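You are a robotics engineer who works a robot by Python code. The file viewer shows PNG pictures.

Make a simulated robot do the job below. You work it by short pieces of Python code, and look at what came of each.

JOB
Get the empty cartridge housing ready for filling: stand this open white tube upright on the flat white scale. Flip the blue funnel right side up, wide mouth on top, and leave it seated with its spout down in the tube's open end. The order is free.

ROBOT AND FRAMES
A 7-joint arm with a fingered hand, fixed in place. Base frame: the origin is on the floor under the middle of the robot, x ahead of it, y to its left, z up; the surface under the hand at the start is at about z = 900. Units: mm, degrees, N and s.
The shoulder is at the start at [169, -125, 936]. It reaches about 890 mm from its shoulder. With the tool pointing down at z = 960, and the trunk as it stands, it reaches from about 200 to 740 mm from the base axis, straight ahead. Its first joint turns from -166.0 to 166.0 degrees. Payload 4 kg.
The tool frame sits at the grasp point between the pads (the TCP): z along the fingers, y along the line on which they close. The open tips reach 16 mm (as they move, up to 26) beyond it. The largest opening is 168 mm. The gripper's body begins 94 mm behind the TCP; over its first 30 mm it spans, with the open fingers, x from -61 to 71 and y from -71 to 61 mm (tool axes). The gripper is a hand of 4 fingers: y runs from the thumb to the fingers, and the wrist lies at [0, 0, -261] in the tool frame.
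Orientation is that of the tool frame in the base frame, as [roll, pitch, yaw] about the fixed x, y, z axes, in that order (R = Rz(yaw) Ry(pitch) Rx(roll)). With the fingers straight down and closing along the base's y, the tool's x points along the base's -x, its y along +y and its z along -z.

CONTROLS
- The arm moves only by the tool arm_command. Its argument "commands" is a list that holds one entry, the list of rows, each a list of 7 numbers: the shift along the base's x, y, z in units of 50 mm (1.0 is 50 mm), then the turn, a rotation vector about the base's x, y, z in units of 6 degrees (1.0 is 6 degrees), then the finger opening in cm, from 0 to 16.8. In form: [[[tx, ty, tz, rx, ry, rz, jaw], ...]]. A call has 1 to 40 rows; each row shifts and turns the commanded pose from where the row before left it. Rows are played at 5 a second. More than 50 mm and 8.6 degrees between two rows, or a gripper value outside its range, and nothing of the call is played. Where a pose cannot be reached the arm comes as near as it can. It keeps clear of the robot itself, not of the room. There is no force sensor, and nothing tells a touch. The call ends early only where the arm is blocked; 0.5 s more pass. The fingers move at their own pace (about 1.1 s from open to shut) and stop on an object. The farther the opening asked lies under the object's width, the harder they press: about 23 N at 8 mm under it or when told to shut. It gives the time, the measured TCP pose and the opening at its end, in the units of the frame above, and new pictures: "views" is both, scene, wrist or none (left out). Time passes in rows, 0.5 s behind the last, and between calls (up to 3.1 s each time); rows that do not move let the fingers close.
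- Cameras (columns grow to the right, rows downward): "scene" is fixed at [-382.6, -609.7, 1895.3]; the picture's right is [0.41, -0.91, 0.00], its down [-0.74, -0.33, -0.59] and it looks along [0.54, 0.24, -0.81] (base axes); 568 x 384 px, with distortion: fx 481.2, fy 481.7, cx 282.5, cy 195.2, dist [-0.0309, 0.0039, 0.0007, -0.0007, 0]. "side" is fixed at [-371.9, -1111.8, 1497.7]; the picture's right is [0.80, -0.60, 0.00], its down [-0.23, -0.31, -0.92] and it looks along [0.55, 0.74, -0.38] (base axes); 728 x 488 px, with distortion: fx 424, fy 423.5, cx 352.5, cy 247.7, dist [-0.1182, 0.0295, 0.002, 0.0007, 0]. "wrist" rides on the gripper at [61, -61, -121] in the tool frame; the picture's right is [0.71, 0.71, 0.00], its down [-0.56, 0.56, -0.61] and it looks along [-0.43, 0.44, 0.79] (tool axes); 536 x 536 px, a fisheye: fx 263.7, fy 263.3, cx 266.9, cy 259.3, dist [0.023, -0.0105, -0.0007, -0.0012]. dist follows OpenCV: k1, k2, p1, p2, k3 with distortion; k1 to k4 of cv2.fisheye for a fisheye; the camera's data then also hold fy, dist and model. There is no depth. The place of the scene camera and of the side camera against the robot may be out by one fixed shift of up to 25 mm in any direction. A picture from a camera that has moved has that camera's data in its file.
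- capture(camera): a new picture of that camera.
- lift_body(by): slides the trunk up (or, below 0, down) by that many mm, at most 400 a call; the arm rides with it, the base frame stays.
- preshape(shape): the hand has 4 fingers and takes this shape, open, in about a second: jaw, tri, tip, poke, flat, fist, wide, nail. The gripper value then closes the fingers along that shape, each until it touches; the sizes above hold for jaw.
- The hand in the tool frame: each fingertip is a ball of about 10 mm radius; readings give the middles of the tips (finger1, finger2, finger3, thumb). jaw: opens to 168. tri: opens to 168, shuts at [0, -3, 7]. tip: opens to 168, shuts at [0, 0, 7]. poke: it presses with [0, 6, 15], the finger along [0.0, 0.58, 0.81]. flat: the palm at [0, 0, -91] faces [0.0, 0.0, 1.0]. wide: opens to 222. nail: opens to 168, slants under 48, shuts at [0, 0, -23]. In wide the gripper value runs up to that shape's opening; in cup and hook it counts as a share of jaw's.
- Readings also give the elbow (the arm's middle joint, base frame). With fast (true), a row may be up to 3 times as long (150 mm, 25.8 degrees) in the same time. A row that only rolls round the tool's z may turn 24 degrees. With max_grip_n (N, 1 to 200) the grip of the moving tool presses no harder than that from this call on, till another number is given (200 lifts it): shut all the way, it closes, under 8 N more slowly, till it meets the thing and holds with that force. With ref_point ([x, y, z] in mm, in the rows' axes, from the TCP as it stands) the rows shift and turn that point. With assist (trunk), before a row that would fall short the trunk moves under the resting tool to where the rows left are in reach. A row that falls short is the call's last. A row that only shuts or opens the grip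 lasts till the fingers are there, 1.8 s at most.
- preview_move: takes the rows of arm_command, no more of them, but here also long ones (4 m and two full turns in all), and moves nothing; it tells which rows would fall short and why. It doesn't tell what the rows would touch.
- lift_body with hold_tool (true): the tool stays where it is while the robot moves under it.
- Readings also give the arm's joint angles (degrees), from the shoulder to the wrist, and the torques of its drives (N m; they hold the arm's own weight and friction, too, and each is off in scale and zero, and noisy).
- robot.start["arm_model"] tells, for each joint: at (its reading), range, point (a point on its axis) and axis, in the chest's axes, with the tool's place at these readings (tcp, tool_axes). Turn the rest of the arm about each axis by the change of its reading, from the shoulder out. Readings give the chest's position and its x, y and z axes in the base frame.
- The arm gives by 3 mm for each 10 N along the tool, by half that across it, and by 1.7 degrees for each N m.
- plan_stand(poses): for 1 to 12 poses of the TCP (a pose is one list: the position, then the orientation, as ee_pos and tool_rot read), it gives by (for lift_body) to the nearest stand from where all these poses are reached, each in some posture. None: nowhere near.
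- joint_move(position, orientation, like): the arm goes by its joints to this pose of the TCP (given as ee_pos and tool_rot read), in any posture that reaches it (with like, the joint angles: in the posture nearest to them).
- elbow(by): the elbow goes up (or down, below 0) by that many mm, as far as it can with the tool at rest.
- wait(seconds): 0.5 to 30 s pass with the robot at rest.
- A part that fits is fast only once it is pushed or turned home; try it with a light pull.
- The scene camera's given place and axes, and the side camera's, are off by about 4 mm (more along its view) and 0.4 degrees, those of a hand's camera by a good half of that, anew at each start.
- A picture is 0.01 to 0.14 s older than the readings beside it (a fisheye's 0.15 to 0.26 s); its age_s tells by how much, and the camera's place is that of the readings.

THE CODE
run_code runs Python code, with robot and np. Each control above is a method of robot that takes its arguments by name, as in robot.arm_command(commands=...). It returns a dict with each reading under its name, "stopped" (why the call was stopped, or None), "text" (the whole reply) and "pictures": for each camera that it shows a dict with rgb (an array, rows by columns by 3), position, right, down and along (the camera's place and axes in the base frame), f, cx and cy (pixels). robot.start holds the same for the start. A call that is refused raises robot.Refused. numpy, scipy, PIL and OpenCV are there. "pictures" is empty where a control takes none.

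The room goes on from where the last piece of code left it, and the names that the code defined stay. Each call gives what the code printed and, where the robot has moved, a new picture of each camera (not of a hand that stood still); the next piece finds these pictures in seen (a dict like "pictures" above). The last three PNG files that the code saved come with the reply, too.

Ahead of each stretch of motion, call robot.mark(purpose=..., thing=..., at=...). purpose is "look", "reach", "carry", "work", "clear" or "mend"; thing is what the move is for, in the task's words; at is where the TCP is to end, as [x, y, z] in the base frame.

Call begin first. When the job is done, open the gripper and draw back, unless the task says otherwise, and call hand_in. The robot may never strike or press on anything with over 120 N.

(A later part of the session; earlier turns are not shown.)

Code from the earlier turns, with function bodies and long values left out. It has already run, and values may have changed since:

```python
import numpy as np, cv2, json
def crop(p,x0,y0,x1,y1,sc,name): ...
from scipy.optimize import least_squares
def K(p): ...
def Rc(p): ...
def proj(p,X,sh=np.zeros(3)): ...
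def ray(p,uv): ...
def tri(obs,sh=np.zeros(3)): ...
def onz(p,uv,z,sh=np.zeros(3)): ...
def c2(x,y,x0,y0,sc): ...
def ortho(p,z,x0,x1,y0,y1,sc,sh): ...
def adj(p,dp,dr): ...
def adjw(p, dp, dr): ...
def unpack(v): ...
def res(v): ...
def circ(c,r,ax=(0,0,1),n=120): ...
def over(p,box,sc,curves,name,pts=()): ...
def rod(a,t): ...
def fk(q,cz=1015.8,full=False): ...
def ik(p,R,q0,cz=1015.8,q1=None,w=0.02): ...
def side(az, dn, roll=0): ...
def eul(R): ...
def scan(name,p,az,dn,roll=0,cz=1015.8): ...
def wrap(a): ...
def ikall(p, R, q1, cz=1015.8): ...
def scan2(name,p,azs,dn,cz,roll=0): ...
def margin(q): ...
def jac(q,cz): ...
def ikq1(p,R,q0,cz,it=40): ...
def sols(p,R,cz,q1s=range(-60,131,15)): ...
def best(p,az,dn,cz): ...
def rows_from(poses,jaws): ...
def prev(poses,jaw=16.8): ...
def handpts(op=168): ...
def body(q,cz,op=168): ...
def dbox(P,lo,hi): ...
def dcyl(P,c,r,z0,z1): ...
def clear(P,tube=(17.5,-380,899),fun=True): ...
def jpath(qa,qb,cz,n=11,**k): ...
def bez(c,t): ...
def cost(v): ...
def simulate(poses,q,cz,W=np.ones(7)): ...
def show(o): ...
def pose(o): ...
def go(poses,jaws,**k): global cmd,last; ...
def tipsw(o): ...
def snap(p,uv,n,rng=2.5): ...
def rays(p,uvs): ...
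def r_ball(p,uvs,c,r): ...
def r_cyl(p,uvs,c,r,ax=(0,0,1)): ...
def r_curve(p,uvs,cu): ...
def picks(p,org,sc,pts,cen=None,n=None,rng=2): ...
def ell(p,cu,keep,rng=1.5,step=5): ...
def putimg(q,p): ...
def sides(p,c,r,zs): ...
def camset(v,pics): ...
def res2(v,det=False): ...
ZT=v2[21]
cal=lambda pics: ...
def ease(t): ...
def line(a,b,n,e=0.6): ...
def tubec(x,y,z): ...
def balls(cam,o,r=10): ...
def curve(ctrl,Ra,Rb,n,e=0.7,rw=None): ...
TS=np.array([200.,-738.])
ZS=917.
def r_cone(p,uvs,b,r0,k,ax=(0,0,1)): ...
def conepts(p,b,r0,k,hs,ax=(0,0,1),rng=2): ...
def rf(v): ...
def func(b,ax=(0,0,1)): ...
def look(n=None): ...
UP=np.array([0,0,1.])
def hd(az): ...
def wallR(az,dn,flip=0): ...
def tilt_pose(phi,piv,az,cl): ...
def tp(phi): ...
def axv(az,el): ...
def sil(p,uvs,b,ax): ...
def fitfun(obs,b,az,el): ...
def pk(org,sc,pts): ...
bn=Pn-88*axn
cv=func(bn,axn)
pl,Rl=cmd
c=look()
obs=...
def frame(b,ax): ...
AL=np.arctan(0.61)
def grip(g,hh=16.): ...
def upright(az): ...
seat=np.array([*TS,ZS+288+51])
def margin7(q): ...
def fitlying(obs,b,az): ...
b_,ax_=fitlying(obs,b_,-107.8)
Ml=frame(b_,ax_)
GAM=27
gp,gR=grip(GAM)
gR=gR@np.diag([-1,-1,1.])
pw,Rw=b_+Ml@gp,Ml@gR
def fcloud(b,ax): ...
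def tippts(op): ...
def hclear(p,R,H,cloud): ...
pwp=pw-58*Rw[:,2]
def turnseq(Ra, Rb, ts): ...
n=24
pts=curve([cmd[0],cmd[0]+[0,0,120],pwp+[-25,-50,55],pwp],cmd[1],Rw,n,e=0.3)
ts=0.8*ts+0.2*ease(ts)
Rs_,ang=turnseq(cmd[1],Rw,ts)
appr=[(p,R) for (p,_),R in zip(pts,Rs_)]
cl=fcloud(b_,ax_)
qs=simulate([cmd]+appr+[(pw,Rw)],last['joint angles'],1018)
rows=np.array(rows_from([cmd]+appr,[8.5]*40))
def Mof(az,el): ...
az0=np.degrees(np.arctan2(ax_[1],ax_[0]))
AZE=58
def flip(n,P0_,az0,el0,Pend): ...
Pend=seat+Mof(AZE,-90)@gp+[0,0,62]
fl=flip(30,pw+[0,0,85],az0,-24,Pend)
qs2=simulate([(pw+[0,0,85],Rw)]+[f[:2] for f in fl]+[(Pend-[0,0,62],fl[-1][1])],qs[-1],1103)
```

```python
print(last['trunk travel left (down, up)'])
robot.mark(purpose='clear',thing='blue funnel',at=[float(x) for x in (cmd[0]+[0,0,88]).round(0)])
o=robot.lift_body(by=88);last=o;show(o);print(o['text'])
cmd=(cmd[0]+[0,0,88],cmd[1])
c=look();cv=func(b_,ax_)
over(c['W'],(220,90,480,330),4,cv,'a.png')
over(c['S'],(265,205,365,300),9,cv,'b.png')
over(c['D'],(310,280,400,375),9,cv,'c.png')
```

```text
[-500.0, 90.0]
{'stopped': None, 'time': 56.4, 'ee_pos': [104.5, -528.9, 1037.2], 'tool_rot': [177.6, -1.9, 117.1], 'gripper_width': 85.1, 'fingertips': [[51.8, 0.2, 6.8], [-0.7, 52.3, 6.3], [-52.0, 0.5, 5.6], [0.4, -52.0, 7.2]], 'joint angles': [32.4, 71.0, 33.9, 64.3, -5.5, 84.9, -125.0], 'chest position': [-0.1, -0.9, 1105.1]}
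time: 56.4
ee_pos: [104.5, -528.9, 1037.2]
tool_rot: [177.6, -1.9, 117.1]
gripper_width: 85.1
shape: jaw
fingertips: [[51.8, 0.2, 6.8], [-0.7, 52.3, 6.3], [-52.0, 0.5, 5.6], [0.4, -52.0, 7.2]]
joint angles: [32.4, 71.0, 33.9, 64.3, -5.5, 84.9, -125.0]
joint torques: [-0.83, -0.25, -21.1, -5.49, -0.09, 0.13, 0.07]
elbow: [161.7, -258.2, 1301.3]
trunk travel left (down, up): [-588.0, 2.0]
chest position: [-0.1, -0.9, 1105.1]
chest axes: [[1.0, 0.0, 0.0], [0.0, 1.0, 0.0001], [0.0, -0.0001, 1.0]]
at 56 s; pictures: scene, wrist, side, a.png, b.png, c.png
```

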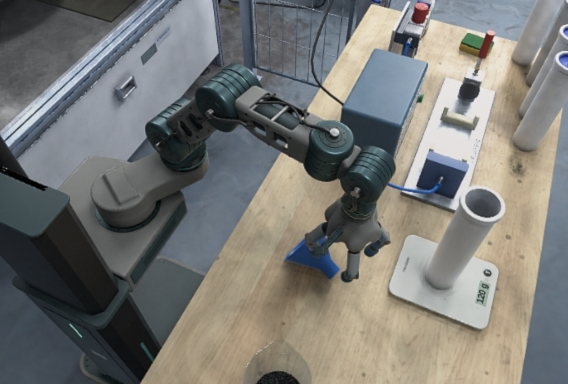

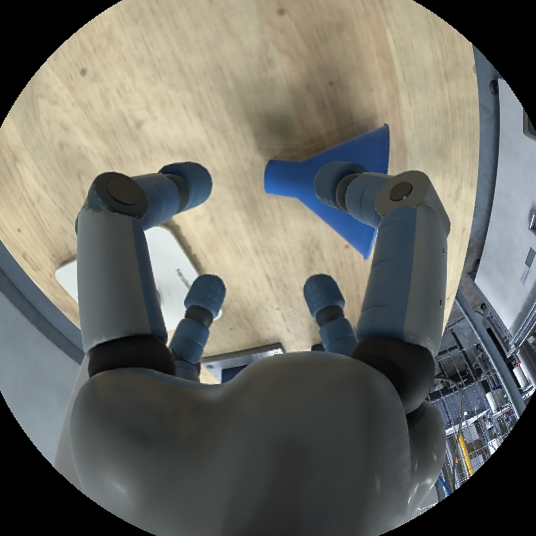

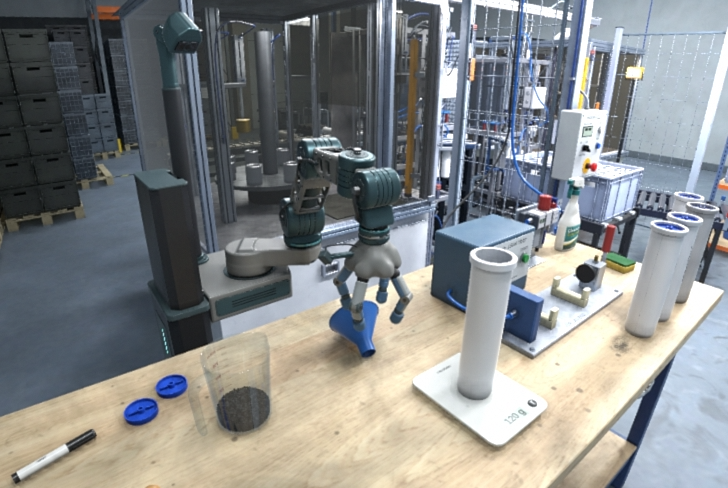

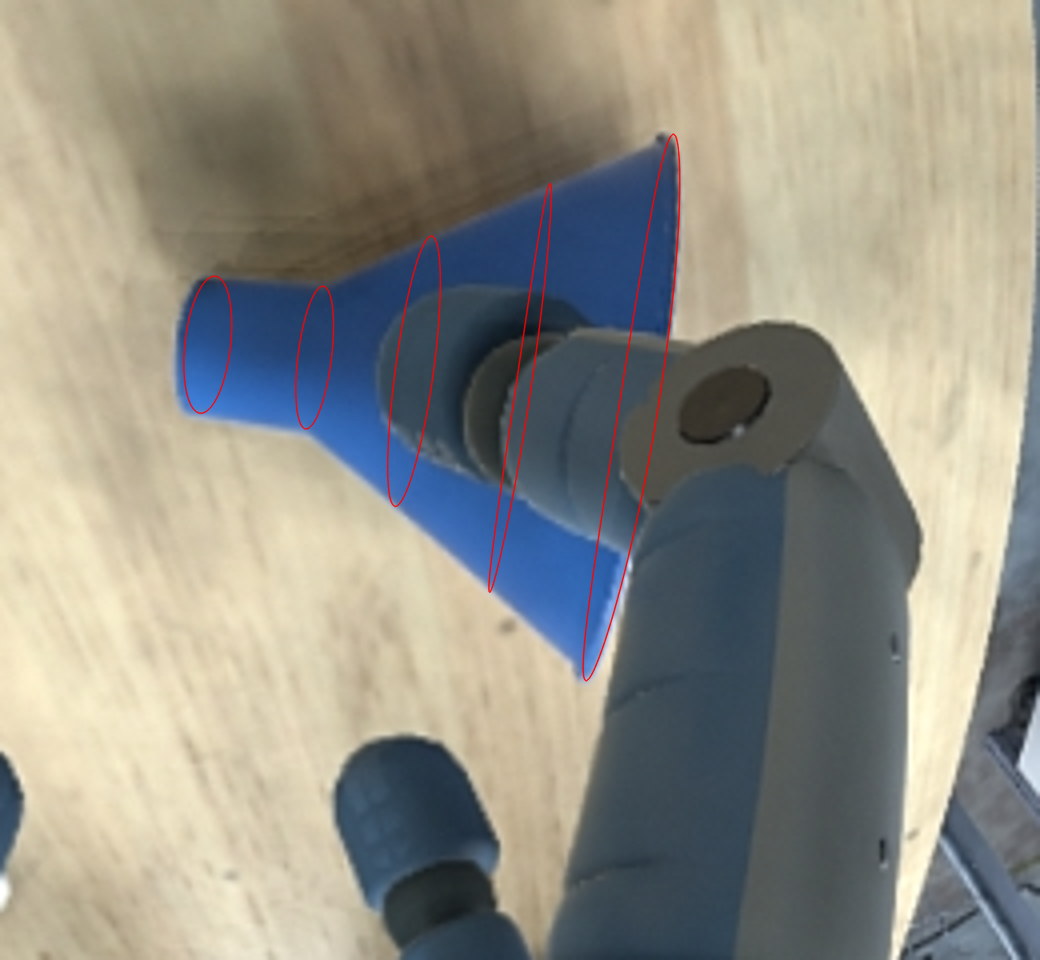

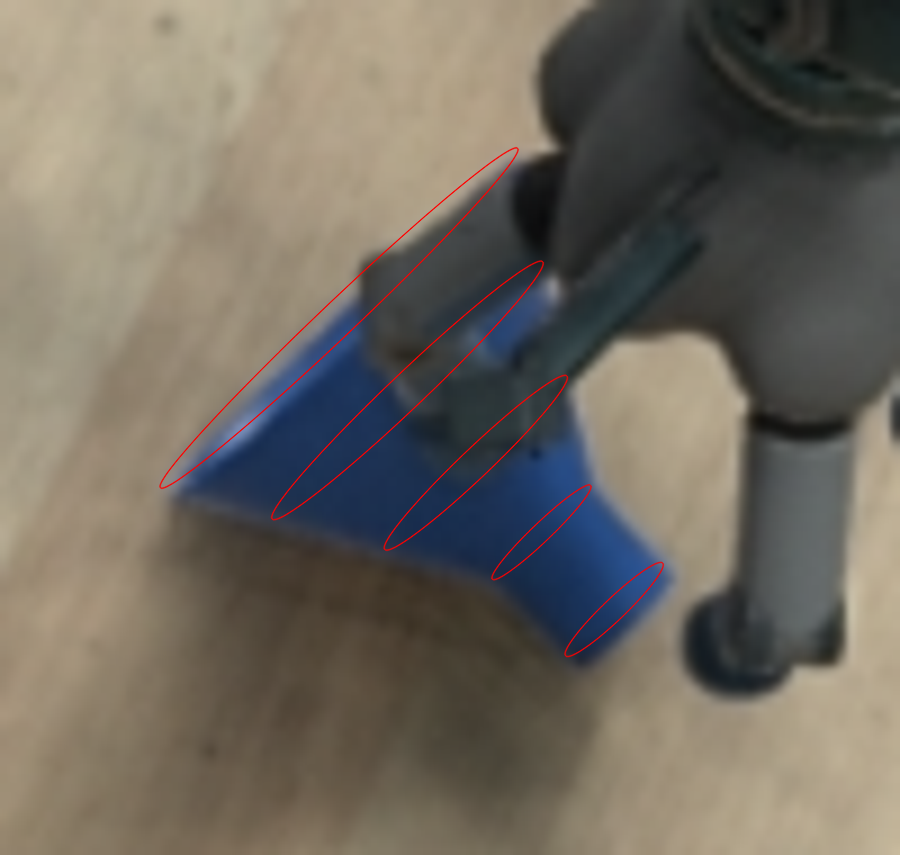

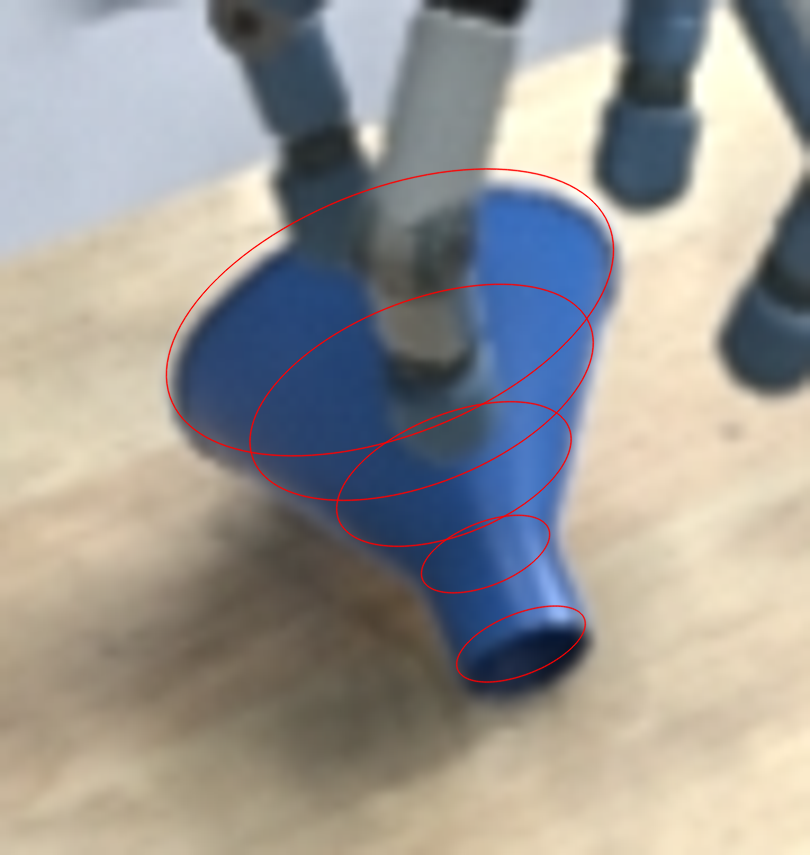

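```python
obs=[(c['W'],pk((220,90),4,[(200,277),(178,330),(180,395),(240,421),(315,435),(400,510),(490,590),(570,660),(584,682),(610,615),(673,300),(677,200),(667,134),(560,180),(450,230),(340,281),(270,281)]),1),
(c['S'],pk((265,205),9,[(170,495),(250,400),(340,315),(260,520),(380,553),(495,586),(540,630),(585,667),(635,625),(676,580),(635,520),(598,478),(580,430)]),2),
(c['D'],pk((310,280),9,[(290,246),(220,300),(177,365),(178,425),(215,467),(300,520),(415,585),(445,650),(480,700),(540,690),(590,645),(575,590),(558,540),(585,410),(617,290),(608,228),(560,193),(500,186)]),2)]
b_,ax_=fitfun(obs,b_,-107,-24);Ml=frame(b_,ax_);print('low rim',b_-61.6*Ml[:,1],'low spout',b_+101*ax_-16.8*Ml[:,1])
az0=np.degrees(np.arctan2(ax_[1],ax_[0]));el0=np.degrees(np.arcsin(ax_[2]))
GAM=28;gp,gR=grip(GAM);gR=gR@np.diag([-1,-1,1.]);pw,Rw=b_+Ml@gp,Ml@gR;pwp=pw-55*Rw[:,2]
qa=np.array(last['joint angles']);CZ=1104.
qb=sols(pwp,Rw,CZ,[15])[0];print(qb)
cl=fcloud(b_,ax_)
def cost(v):
    cs=[qa,v[:7],v[7:],qb];ts=np.linspace(0,1,14);Q=np.array([bez(cs,t) for t in ts]);PR=[fk(q,CZ) for q in Q];P=np.array([a for a,b in PR])
    o=list((np.diff(Q,axis=0)*[.6,.6,.6,.6,.6,.6,.4]).ravel())+list((np.diff(P,axis=0)*0.8).ravel());H=handpts(85)
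    for t,q,(p,R) in zip(ts,Q,PR):
        Pp=p+H[:,:3]@R.T;d=(np.linalg.norm(Pp[:,None]-cl[None,::3],axis=2).min(1)-H[:,3]).min()
        o+=[2*max(0,28-d),2*max(0,q[4]-68)]
    return np.array(o)
r=least_squares(cost,np.r_[qa+(qb-qa)/3,qa+2*(qb-qa)/3],max_nfev=15);cb=[qa,r.x[:7],r.x[7:],qb]
N=22;tt=np.linspace(0,1,N+1);tt=0.7*tt+0.3*ease(tt);appr=[fk(bez(cb,t),CZ) for t in tt]
d0=cmd[0]-appr[0][0];appr=[(p+d0*(1-t),R) for (p,R),t in zip(appr,tt)];appr[0]=cmd;appr[-1]=(pwp,Rw)
qs=simulate(appr+[(pw,Rw)],qa,CZ)
for (p,R),q in list(zip(appr[1:],qs))[1::3]: print(p.round(0),q.round(0),hclear(p,R,handpts(85),cl))
rows=np.array(rows_from(appr,[8.5]*40));print(np.linalg.norm(rows[:,:3],axis=1).max()*50,np.linalg.norm(rows[:,3:6],axis=1).max()*6,qs[-1].round(0))
print(prev(appr+[(pw,Rw)],8.5))
```

```text
fit [ 137.3  -427.24  951.62 -107.16  -21.13] rms 0.99 3.6
low rim [ 143.85 -406.02  894.17] low spout [ 111.29 -511.47  899.54]
[ 15.    44.04  11.85 118.02  57.4   32.13  17.73]
[ 108. -525. 1045.] [  29.   73.   32.   66.    4.   83. -116.] 34
[ 117. -516. 1055.] [  23.   74.   29.   68.   19.   79. -100.] 27
[ 131. -505. 1060.] [ 16.  74.  28.  70.  35.  73. -84.] 29
[ 142. -490. 1059.] [  8.  76.  29.  71.  46.  66. -66.] 30
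[ 150. -474. 1053.] [ -3.  81.  31.  73.  53.  57. -47.] 27
[ 155. -459. 1047.] [-14.  86.  33.  75.  57.  48. -28.] 24
[ 161. -445. 1041.] [-23.  91.  35.  77.  60.  40. -10.] 23
6.406379961149342 8.908017436879346 [-27.  98.  41.  80.  55.  32.   4.]
every row is in reach
at 56 s; pictures: scene, wrist, side
```

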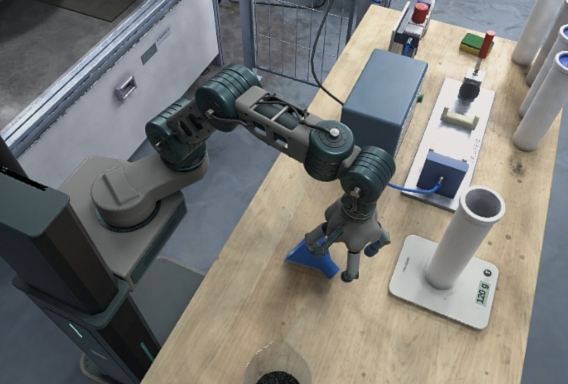

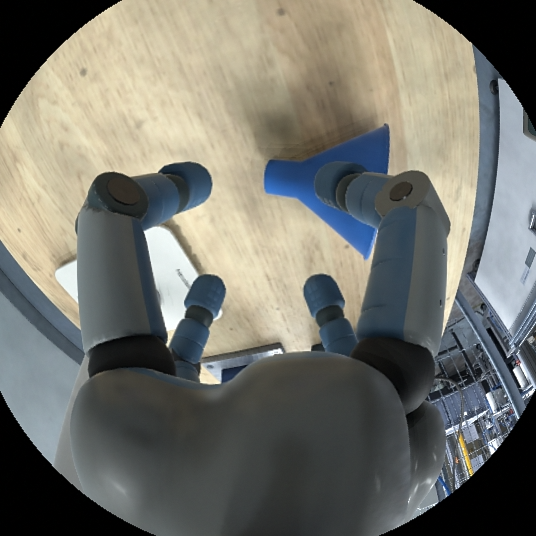

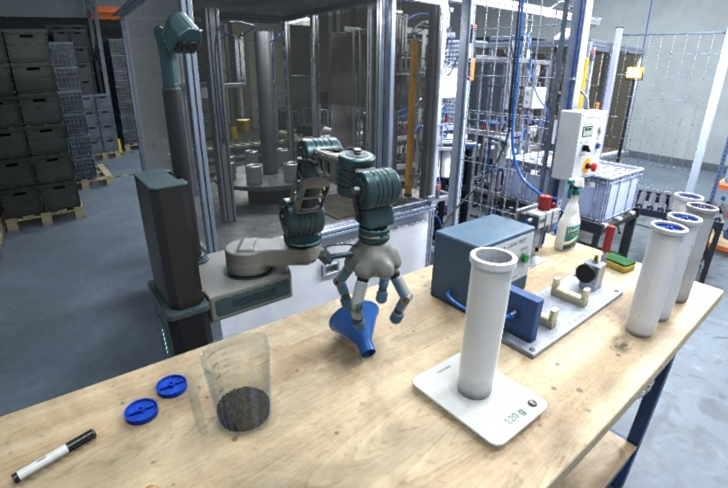

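```python
N=24;tt=np.linspace(0,1,N+1);tt=0.7*tt+0.3*ease(tt);appr=[fk(bez(cb,t),CZ) for t in tt]
appr=[(p+d0*(1-t),R) for (p,R),t in zip(appr,tt)];appr[0]=cmd;appr[-1]=(pwp,Rw)
TOP=np.array([*TS,ZS+288]);HSEAT=51.
def ins(t,AZE,tau,gp,gR,hs=HSEAT):   # t 0: spout tip 14 mm over the tube, leaning; t 1: seated upright
    M=Mof(AZE,-90-tau*(1-ease(min(1,t/0.85))));h=115+(hs-115)*t;b=TOP-h*M[:,2];return b+M@gp,M@gR,b,M[:,2]
def flip(n,P0_,az0,el0,AZE,tau,gp,gR):
    Pend=ins(0,AZE,tau,gp,gR)[0];out=[]
    from scipy.interpolate import PchipInterpolator as PC
    k=[0,.13,.35,.58,.8,1];pos=PC(k,np.array([P0_,P0_+[0,0,45],P0_+[5,-5,105],P0_+[25,-30,185],Pend+[-25,95,-12],Pend]))
    rot=PC([0,.07,.16,.6,.85,1],[0,0,.05,.72,.98,1])
    for i in range(1,n+1):
        t=i/n;t=0.8*t+0.2*ease(t);u=float(rot(t));M=Mof(az0+(AZE-az0)*u,el0+(-90-tau-el0)*u);P=pos(t);out.append((P,M@gR,P-M@gp,M[:,2]))
    return out
for AZE,tau in ((60,16),(68,16)):
    fl=flip(38,pw,az0,el0,AZE,tau,gp,gR);il=[ins(t,AZE,tau,gp,gR) for t in (.25,.5,.75,1)]
    qs2=simulate([(pw,Rw)]+[f[:2] for f in fl+il],qs[-1],CZ)
    for f,q in list(zip(fl+il,qs2))[2::3]:
        cc=fcloud(f[2],f[3]);H=tippts(0)
        print(f[0].round(0),q.round(0),'f-table',int(cc[:,2].min()-ZT),'f-tube',int(dcyl(np.c_[cc,0*cc[:,0]],TS,39,ZS,ZS+288).min()),'hand-tube',clear(np.c_[f[0]+H[:,:3]@f[1].T,H[:,3]],tube=(*TS,ZS),fun=False)['tube'])
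    rows=np.array(rows_from([(pw,Rw)]+[f[:2] for f in fl],[8.5]*40));print(np.linalg.norm(rows[:,:3],axis=1).max()*50,np.linalg.norm(rows[:,3:6],axis=1).max()*6)
    print(prev(appr[::2]+[(pw,Rw)]+[f[:2] for f in fl[1::2]+il]+[(il[-1][0]-50*il[-1][1][:,2]+[0,20,0],il[-1][1])],8.5))
```

```text
[ 132. -456. 1022.] [-26.  97.  38.  79.  57.  34.   0.] f-table 18 f-tube 191 hand-tube 168
[ 132. -456. 1046.] [-26.  98.  34.  80.  53.  36.  -7.] f-table 45 f-tube 192 hand-tube 181
[ 133. -457. 1068.] [-25. 102.  28.  81.  46.  40. -20.] f-table 64 f-tube 195 hand-tube 208
[ 135. -460. 1089.] [-21. 104.  22.  81.  36.  47. -40.] f-table 80 f-tube 204 hand-tube 219
[ 138. -463. 1114.] [-15. 101.  19.  77.  32.  56. -69.] f-table 103 f-tube 218 hand-tube 197
[ 145. -471. 1143.] [  -8.   93.   17.   75.   35.   60. -102.] f-table 136 f-tube 203 hand-tube 130
[ 154. -483. 1175.] [  -6.   90.   14.   75.   34.   58. -127.] f-table 176 f-tube 167 hand-tube 98
[ 170. -504. 1214.] [  -5.   89.   11.   73.   28.   56. -143.] f-table 225 f-tube 124 hand-tube 111
[ 195. -539. 1257.] [  -2.   90.   11.   69.   12.   54. -152.] f-table 276 f-tube 93 hand-tube 148
[ 214. -575. 1279.] [   3.   91.   13.   66.   -5.   51. -153.] f-table 304 f-tube 50 hand-tube 126
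[ 226. -610. 1286.] [   8.   86.   17.   60.  -11.   51. -153.] f-table 313 f-tube 17 hand-tube 106
[ 234. -644. 1290.] [  14.   79.   22.   53.  -12.   52. -153.] f-table 318 f-tube 12 hand-tube 87
[ 233. -674. 1279.] [  24.   70.   26.   46.  -15.   57. -148.] f-table 304 f-tube 0 hand-tube 63
[ 224. -690. 1245.] [  47.   48.   27.   44.  -34.   66. -127.] f-table 260 f-tube 0 hand-tube 27
20.852239805796614 9.761014222275346
every row is in reach
[ 132. -456. 1022.] [-26.  97.  38.  79.  57.  34.   0.] f-table 18 f-tube 191 hand-tube 168
[ 132. -456. 1046.] [-26.  99.  33.  80.  53.  36.  -7.] f-table 45 f-tube 192 hand-tube 182
[ 133. -457. 1068.] [-26. 102.  27.  81.  45.  39. -20.] f-table 64 f-tube 195 hand-tube 210
[ 135. -460. 1089.] [-22. 105.  22.  81.  34.  47. -41.] f-table 80 f-tube 204 hand-tube 220
[ 138. -463. 1114.] [-16. 103.  19.  78.  28.  55. -70.] f-table 103 f-tube 218 hand-tube 192
[ 145. -471. 1143.] [ -10.   98.   17.   75.   29.   60. -102.] f-table 136 f-tube 199 hand-tube 125
[ 154. -483. 1175.] [  -9.   96.   13.   75.   25.   58. -127.] f-table 176 f-tube 162 hand-tube 100
[ 168. -503. 1214.] [  -8.   98.   11.   74.   15.   56. -141.] f-table 225 f-tube 120 hand-tube 120
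[ 188. -536. 1257.] [  -4.  101.   11.   69.   -7.   54. -147.] f-table 276 f-tube 92 hand-tube 151
[ 204. -571. 1279.] [   3.  101.   15.   63.  -28.   51. -147.] f-table 304 f-tube 51 hand-tube 129
[ 214. -605. 1286.] [  10.   94.   19.   56.  -34.   50. -146.] f-table 313 f-tube 18 hand-tube 109
[ 223. -639. 1290.] [  17.   85.   23.   49.  -35.   52. -144.] f-table 318 f-tube 13 hand-tube 88
[ 224. -670. 1279.] [  29.   73.   27.   44.  -39.   56. -139.] f-table 304 f-tube 0 hand-tube 63
[ 217. -687. 1245.] [  59.   39.   27.   43.  -52.   64. -119.] f-table 260 f-tube 0 hand-tube 27
19.73819691379903 10.134144486698737
every row is in reach
at 56 s; pictures: scene, wrist, side
```

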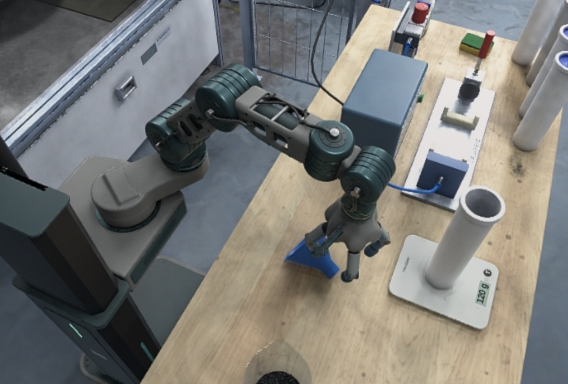

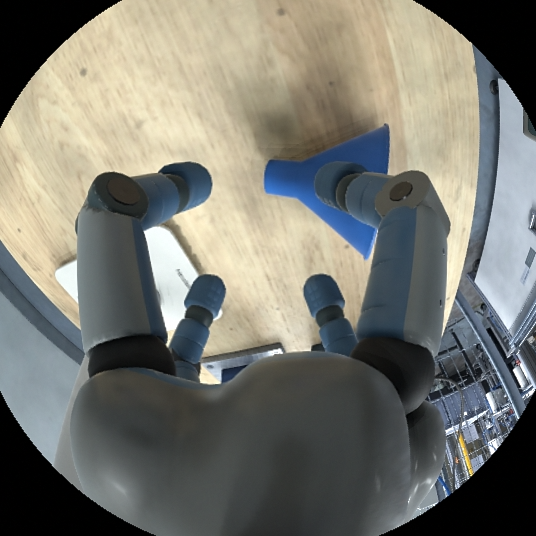

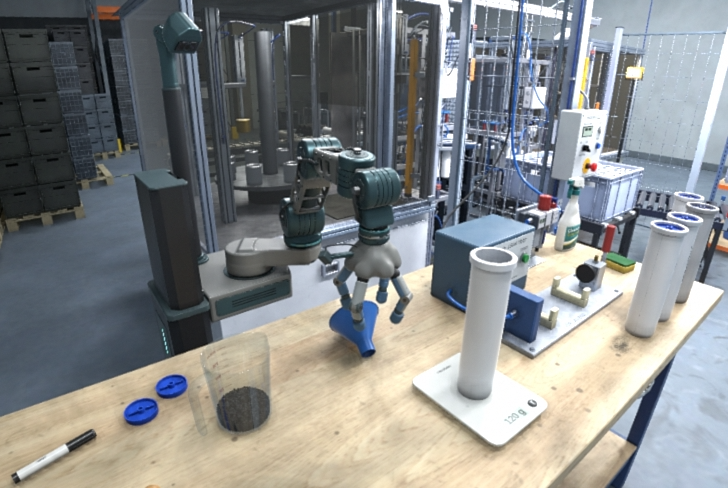

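```python
jw=[8.5]*14+list(np.linspace(9.3,16.8,10))
print([hclear(p,R,handpts(j*10),cl) for (p,R),j in zip(appr[1:],jw)])
robot.mark(purpose='reach',thing='blue funnel',at=[float(x) for x in pw.round(0)])
o=go(appr,jw)
o=robot.preshape(shape='tip');last=o;show(o)
c=look();cv=func(b_,ax_)
over(c['W'],(80,20,500,400),3,cv+balls(c['W'],last),'a.png',tipsw(last))
over(c['S'],(245,175,365,300),7,cv,'b.png',tipsw(last))
over(c['D'],(300,255,410,375),8,cv,'c.png',tipsw(last))
```

```text
[40, 35, 31, 28, 27, 26, 27, 28, 29, 30, 30, 30, 28, 27, 28, 28, 28, 30, 32, 35, 38, 41, 45, 48]
{'stopped': None, 'time': 61.6, 'ee_pos': [163.9, -434.1, 1037.3], 'tool_rot': [138.9, 21.5, -35.1], 'gripper_width': 167.3, 'fingertips': [[93.5, 0.1, 6.7], [0.6, 93.0, 6.7], [-93.5, -0.5, 7.4], [-0.7, -94.2, 7.0]], 'joint angles': [-24.1, 89.9, 33.9, 83.4, 60.1, 35.3, 2.6], 'chest position': [0.3, -1.0, 1104.2]}
{'stopped': None, 'time': 62.5, 'ee_pos': [164.3, -434.5, 1037.3], 'tool_rot': [139.0, 21.7, -35.0], 'gripper_width': 167.8, 'fingertips': [[119.6, 0.1, -8.8], [0.6, 93.0, 6.7], [-121.9, -0.2, -10.2], [-0.7, -94.2, 7.0]], 'joint angles': [-24.0, 89.8, 33.8, 83.3, 60.1, 35.4, 2.5], 'chest position': [0.4, -1.2, 1104.2]}
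at 63 s; pictures: scene, wrist, side, a.png, b.png, c.png
```

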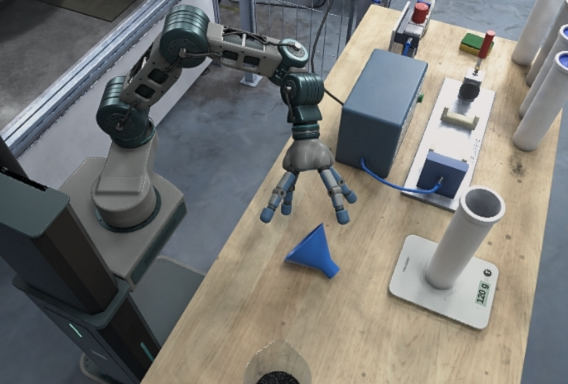

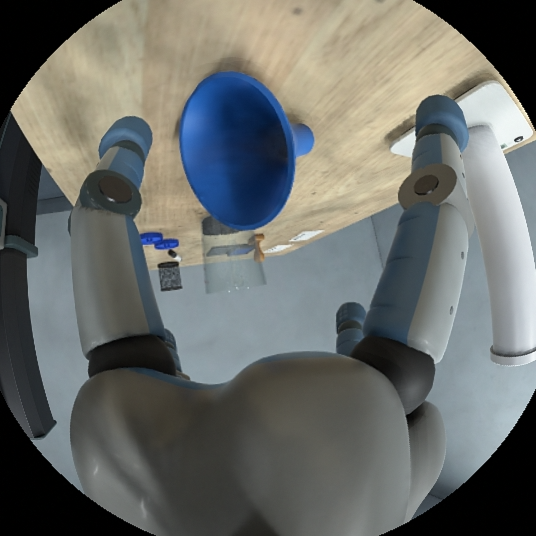

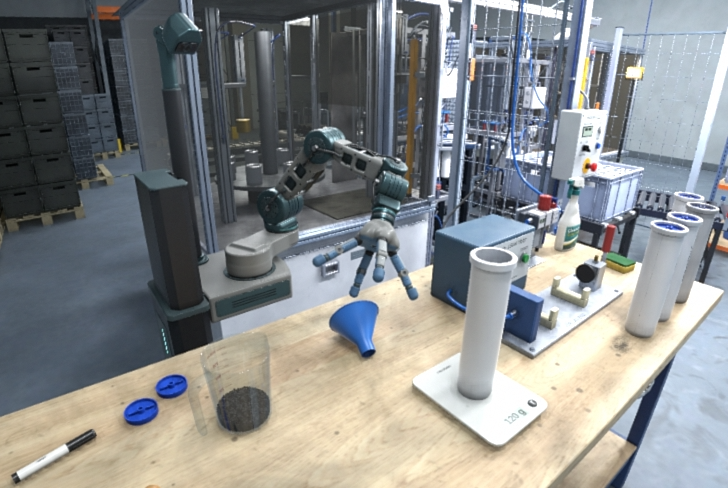

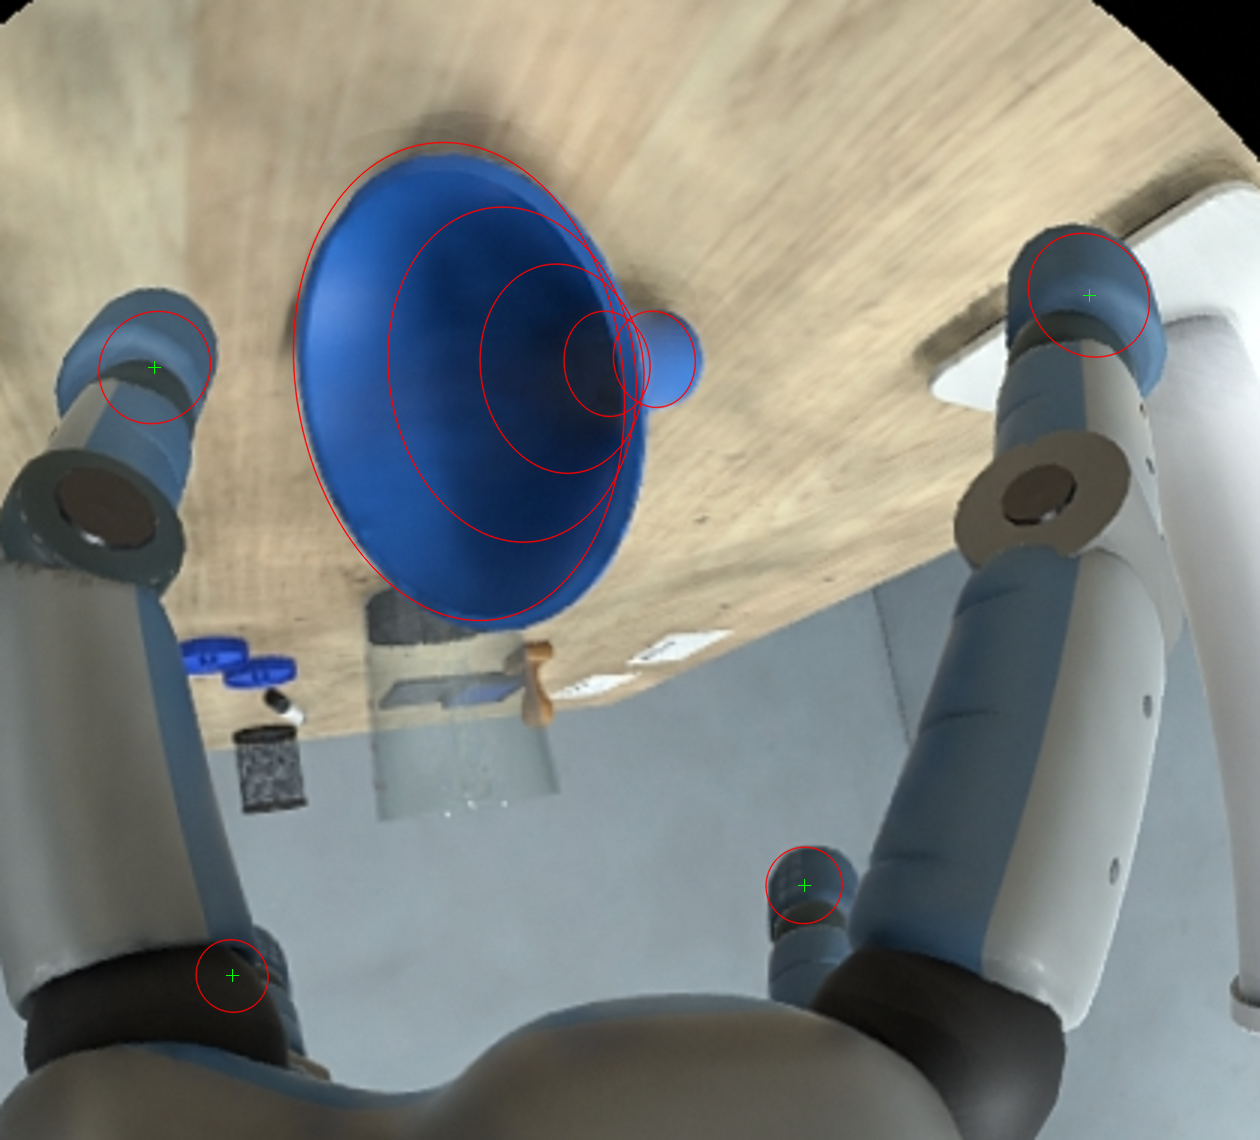

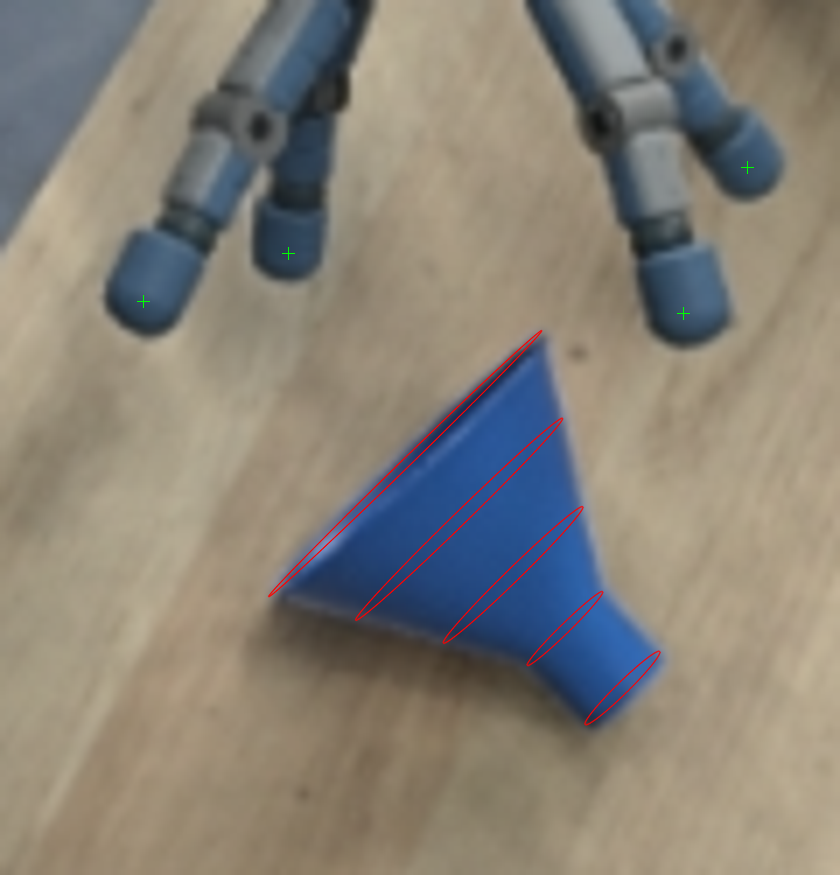

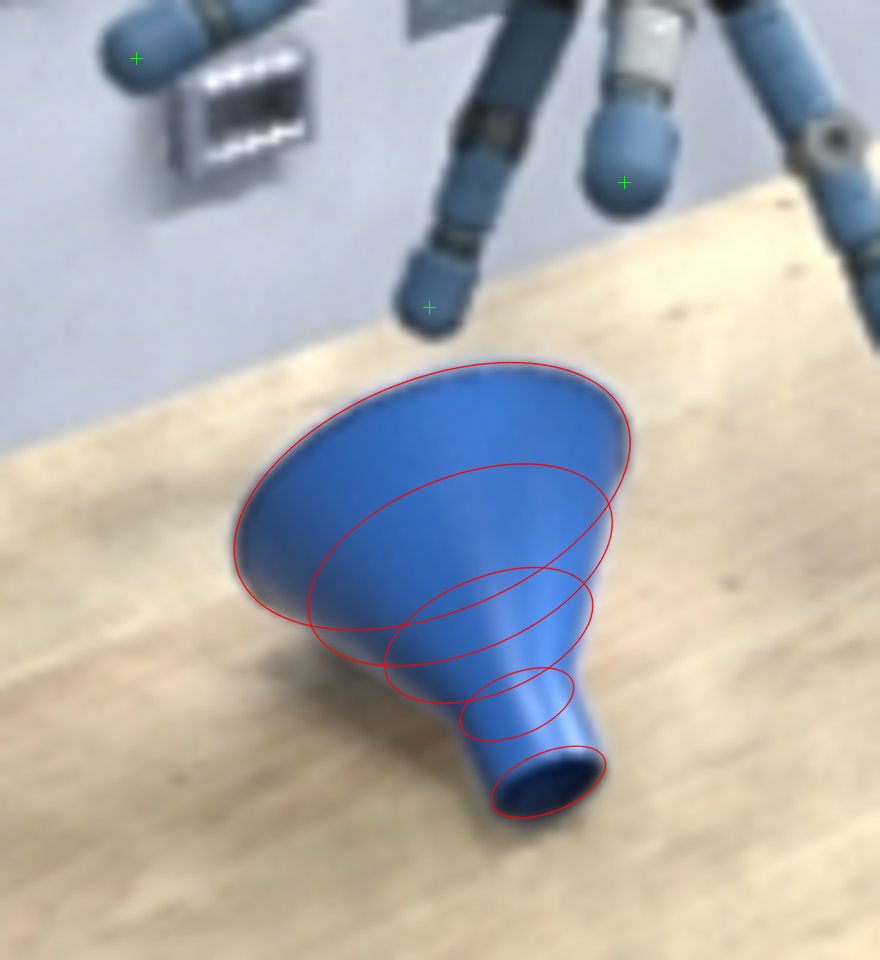

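```python
pts=[(440,154),(380,175),(325,240),(300,340),(312,450),(355,545),(430,612),(505,632),(570,605),(625,535),(647,440),(600,250),(545,190),(495,162)]
u=picks(c['W'],(80,20),3,pts,cen=(475,390),rng=1.5)
u2=picks(c['W'],(80,20),3,[(668,311),(695,328),(703,358),(692,392),(665,407)],cen=(660,358),rng=1.5)
uD=picks(c['D'],(300,255),8,[(237,540),(270,470),(340,410),(420,375),(500,365),(580,382),(628,440),(612,520),(590,610),(575,675),(604,765),(560,812),(495,808),(460,725),(380,675),(270,610)],cen=(460,560),rng=1)
uS=pk((245,175),7,[(274,597),(360,512),(460,412),(544,337),(565,430),(590,550),(604,592),(640,630),(664,660),(598,729),(560,697),(525,662),(440,640),(350,617)])
obs2=[(c['W'],np.r_[u,u2],1.2),(c['D'],uD,1.2),(c['S'],uS,1.2),obs[0]]
b_,ax_=fitfun(obs2,b_,-107,-23);Ml=frame(b_,ax_);print('low rim',b_-61.6*Ml[:,1],'low spout',b_+101*ax_-16.8*Ml[:,1])
for p,uu,w in obs2: print(sil(p,uu,b_,ax_).round(1))
az0=np.degrees(np.arctan2(ax_[1],ax_[0]));el0=np.degrees(np.arcsin(ax_[2]))
gp,gR=grip(GAM,17);gR=gR@np.diag([-1,-1,1.]);pw2,Rw2=b_+Ml@gp,Ml@gR;print(pw,pw2,eul(Rw),eul(Rw2))
over(c['W'],(150,50,340,250),5,func(b_,ax_),'a.png',[pw2+7*Rw2[:,2]])
```

```text
fit [ 136.84 -429.31  955.   -107.31  -22.87] rms 1.32 3.2
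low rim [ 143.96 -406.46  898.25] low spout [ 111.09 -511.92  900.28]
[-0.5  0.2 -0.3 -2.6 -0.6 -0.8 -0.2  0.1  1.1  0.9  0.3  0.4  0.3 -0.1  1.5  1.7  1.4  0.5 -0.7]
[ 0.5 -0.  -0.3 -0.1 -0.3 -0.7 -0.5 -1.3 -0.8 -0.8  0.2  0.5  0.5  0.6  0.5  0.7]
[ 0.3 -1.5 -1.  -0.6 -1.  -0.9 -0.2 -0.1  0.3  0.9  0.1 -0.   0.   0.1]
[ 0.2 -0.7 -1.2  0.  -2.1 -2.7 -3.2 -3.1  2.7  2.5  3.1  2.5  2.3 -0.2 -0.4 -0.9  0.9]
[ 131.74 -456.39  998.18] [ 130.58 -460.43  999.7 ] [139.02  21.87 -35.09] [140.81  22.4  -34.57]
at 63 s; pictures: a.png
```

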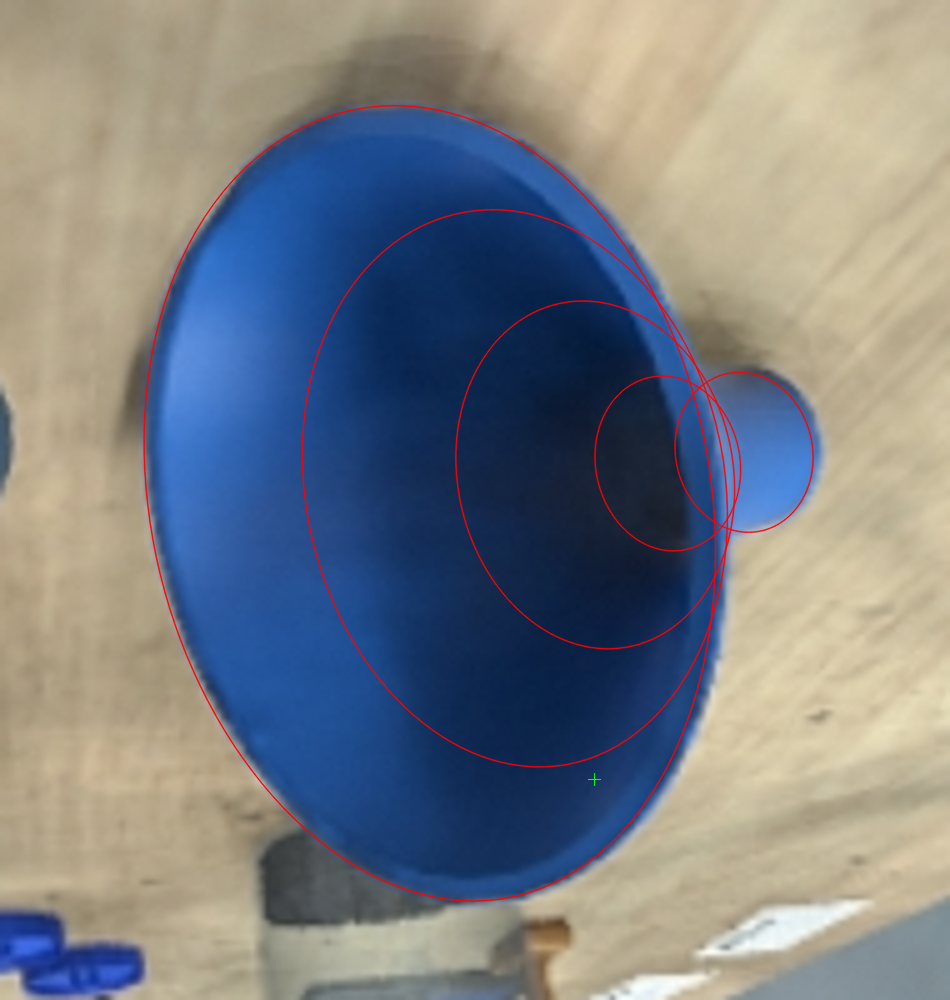

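```python
gp=gp+np.array([0,-0.6,0]);pw,Rw=b_+Ml@gp,Ml@gR
robot.mark(purpose='reach',thing='blue funnel',at=[float(x) for x in pw.round(0)])
o=go([cmd]+line(cmd,(pw,Rw),6)+[(pw,Rw)]*4,[14,11.5,9,6.5,4.5,3,2,1.0,0,0],max_grip_n=15)
c=look();cv=func(b_,ax_)
over(c['W'],(100,60,460,400),3,cv+balls(c['W'],last),'a.png',tipsw(last))
over(c['S'],(245,175,365,300),7,cv,'b.png',tipsw(last))
over(c['D'],(300,255,410,375),8,cv,'c.png',tipsw(last))
```

```text
{'stopped': None, 'time': 67.0, 'ee_pos': [130.2, -460.2, 999.3], 'tool_rot': [140.5, 22.3, -34.4], 'gripper_width': 11.8, 'fingertips': [[105.5, -0.4, 1.8], [0.1, 7.7, 1.6], [-103.7, 0.1, 1.7], [0.3, -9.1, 3.1]], 'joint angles': [-20.8, 93.2, 37.7, 83.7, 53.1, 31.7, 3.9], 'chest position': [0.4, -1.3, 1104.2]}
at 67 s; pictures: scene, wrist, side, a.png, b.png, c.png
```

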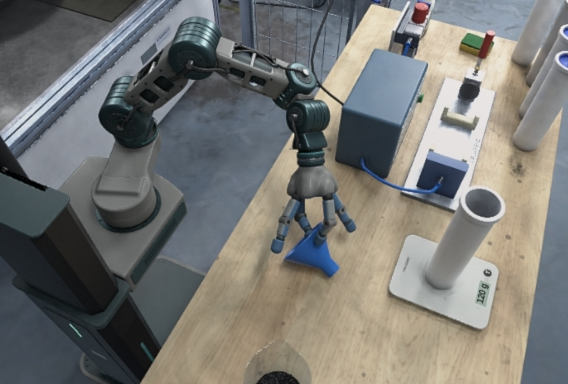

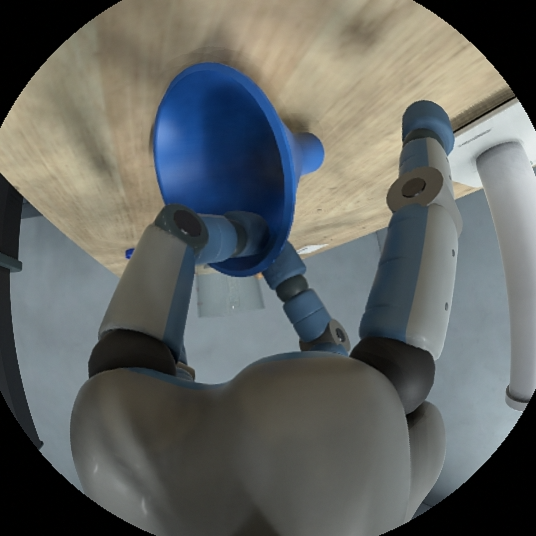

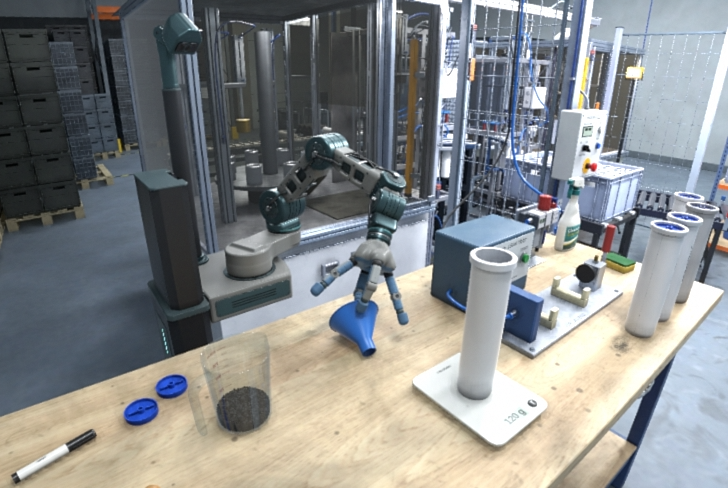

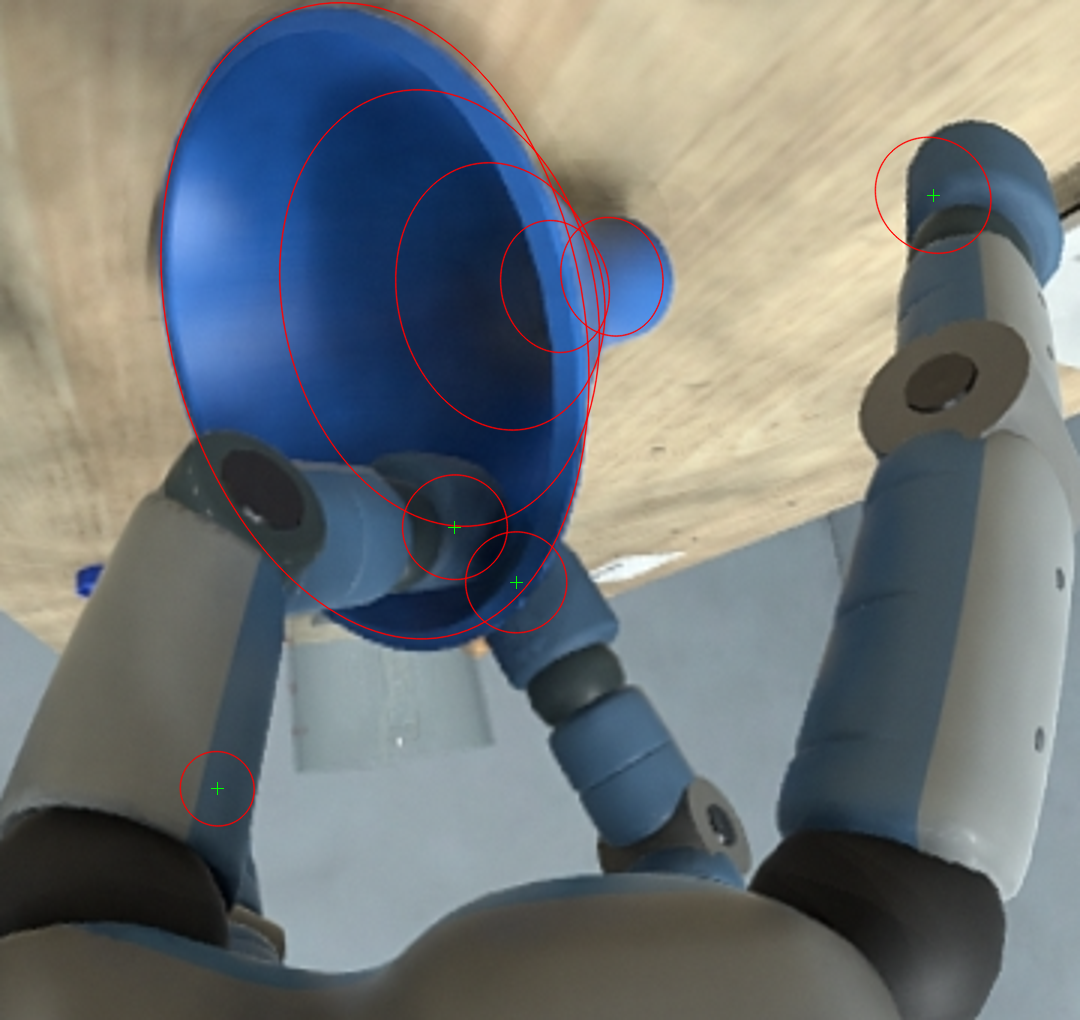

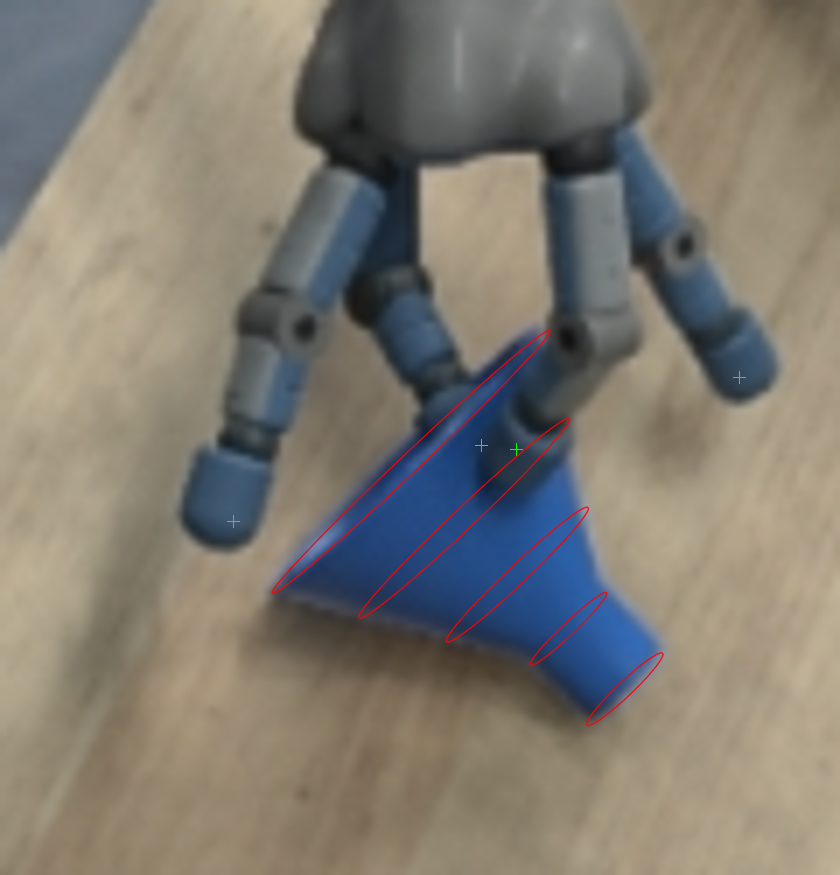

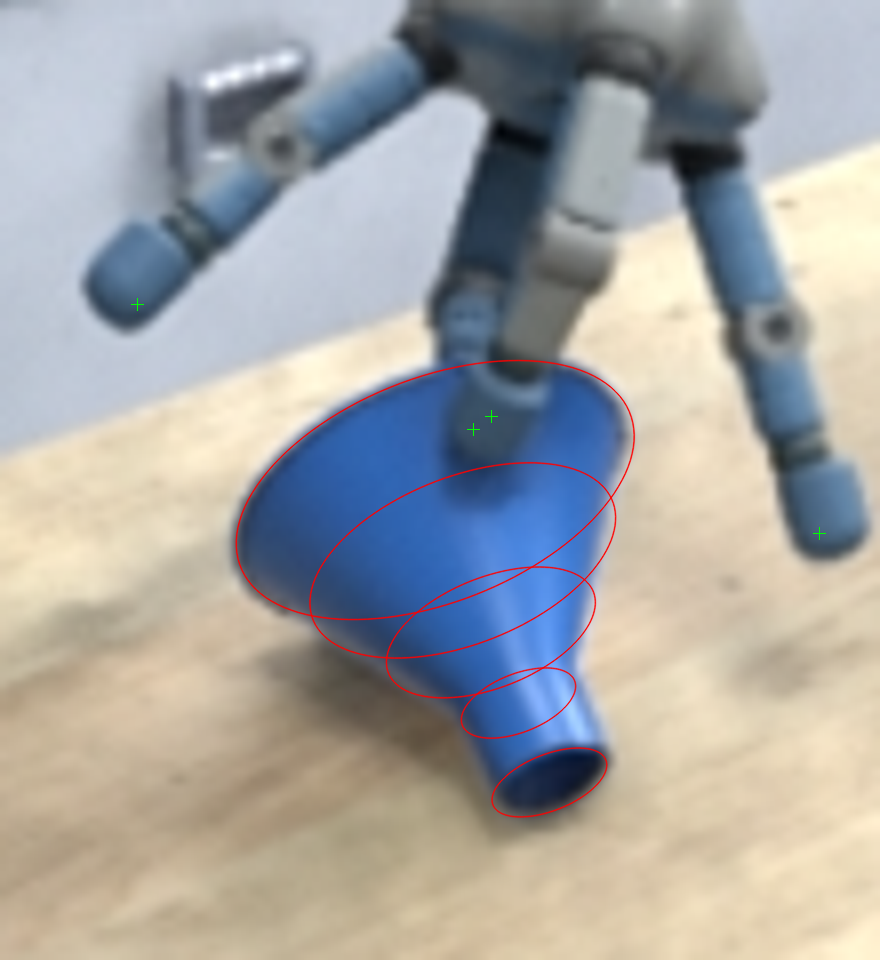

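```python
picg=c
Pfin=ins(1,55,16,gp,gR)[0]
robot.mark(purpose='carry',thing='blue funnel',at=[float(x) for x in Pfin.round(0)])
o=go([cmd]+line(cmd,(pw+[0,0,35],Rw),5),0)
c=look();cv=func(b_+[0,0,35],ax_)
over(c['W'],(130,45,360,300),4,cv,'a.png')
over(c['S'],(255,185,365,290),8,cv,'b.png')
over(c['D'],(310,265,400,365),9,cv,'c.png')
```

```text
{'stopped': None, 'time': 68.5, 'ee_pos': [130.8, -459.8, 1034.3], 'tool_rot': [140.5, 22.3, -34.4], 'gripper_width': 11.8, 'fingertips': [[100.3, 0.4, 3.1], [0.1, 7.7, 1.6], [-98.1, 0.3, 4.6], [0.3, -9.1, 3.7]], 'joint angles': [-20.8, 92.9, 35.9, 79.7, 56.5, 35.2, -1.7], 'chest position': [0.5, 0.3, 1105.9]}
at 69 s; pictures: scene, wrist, side, a.png, b.png, c.png
```

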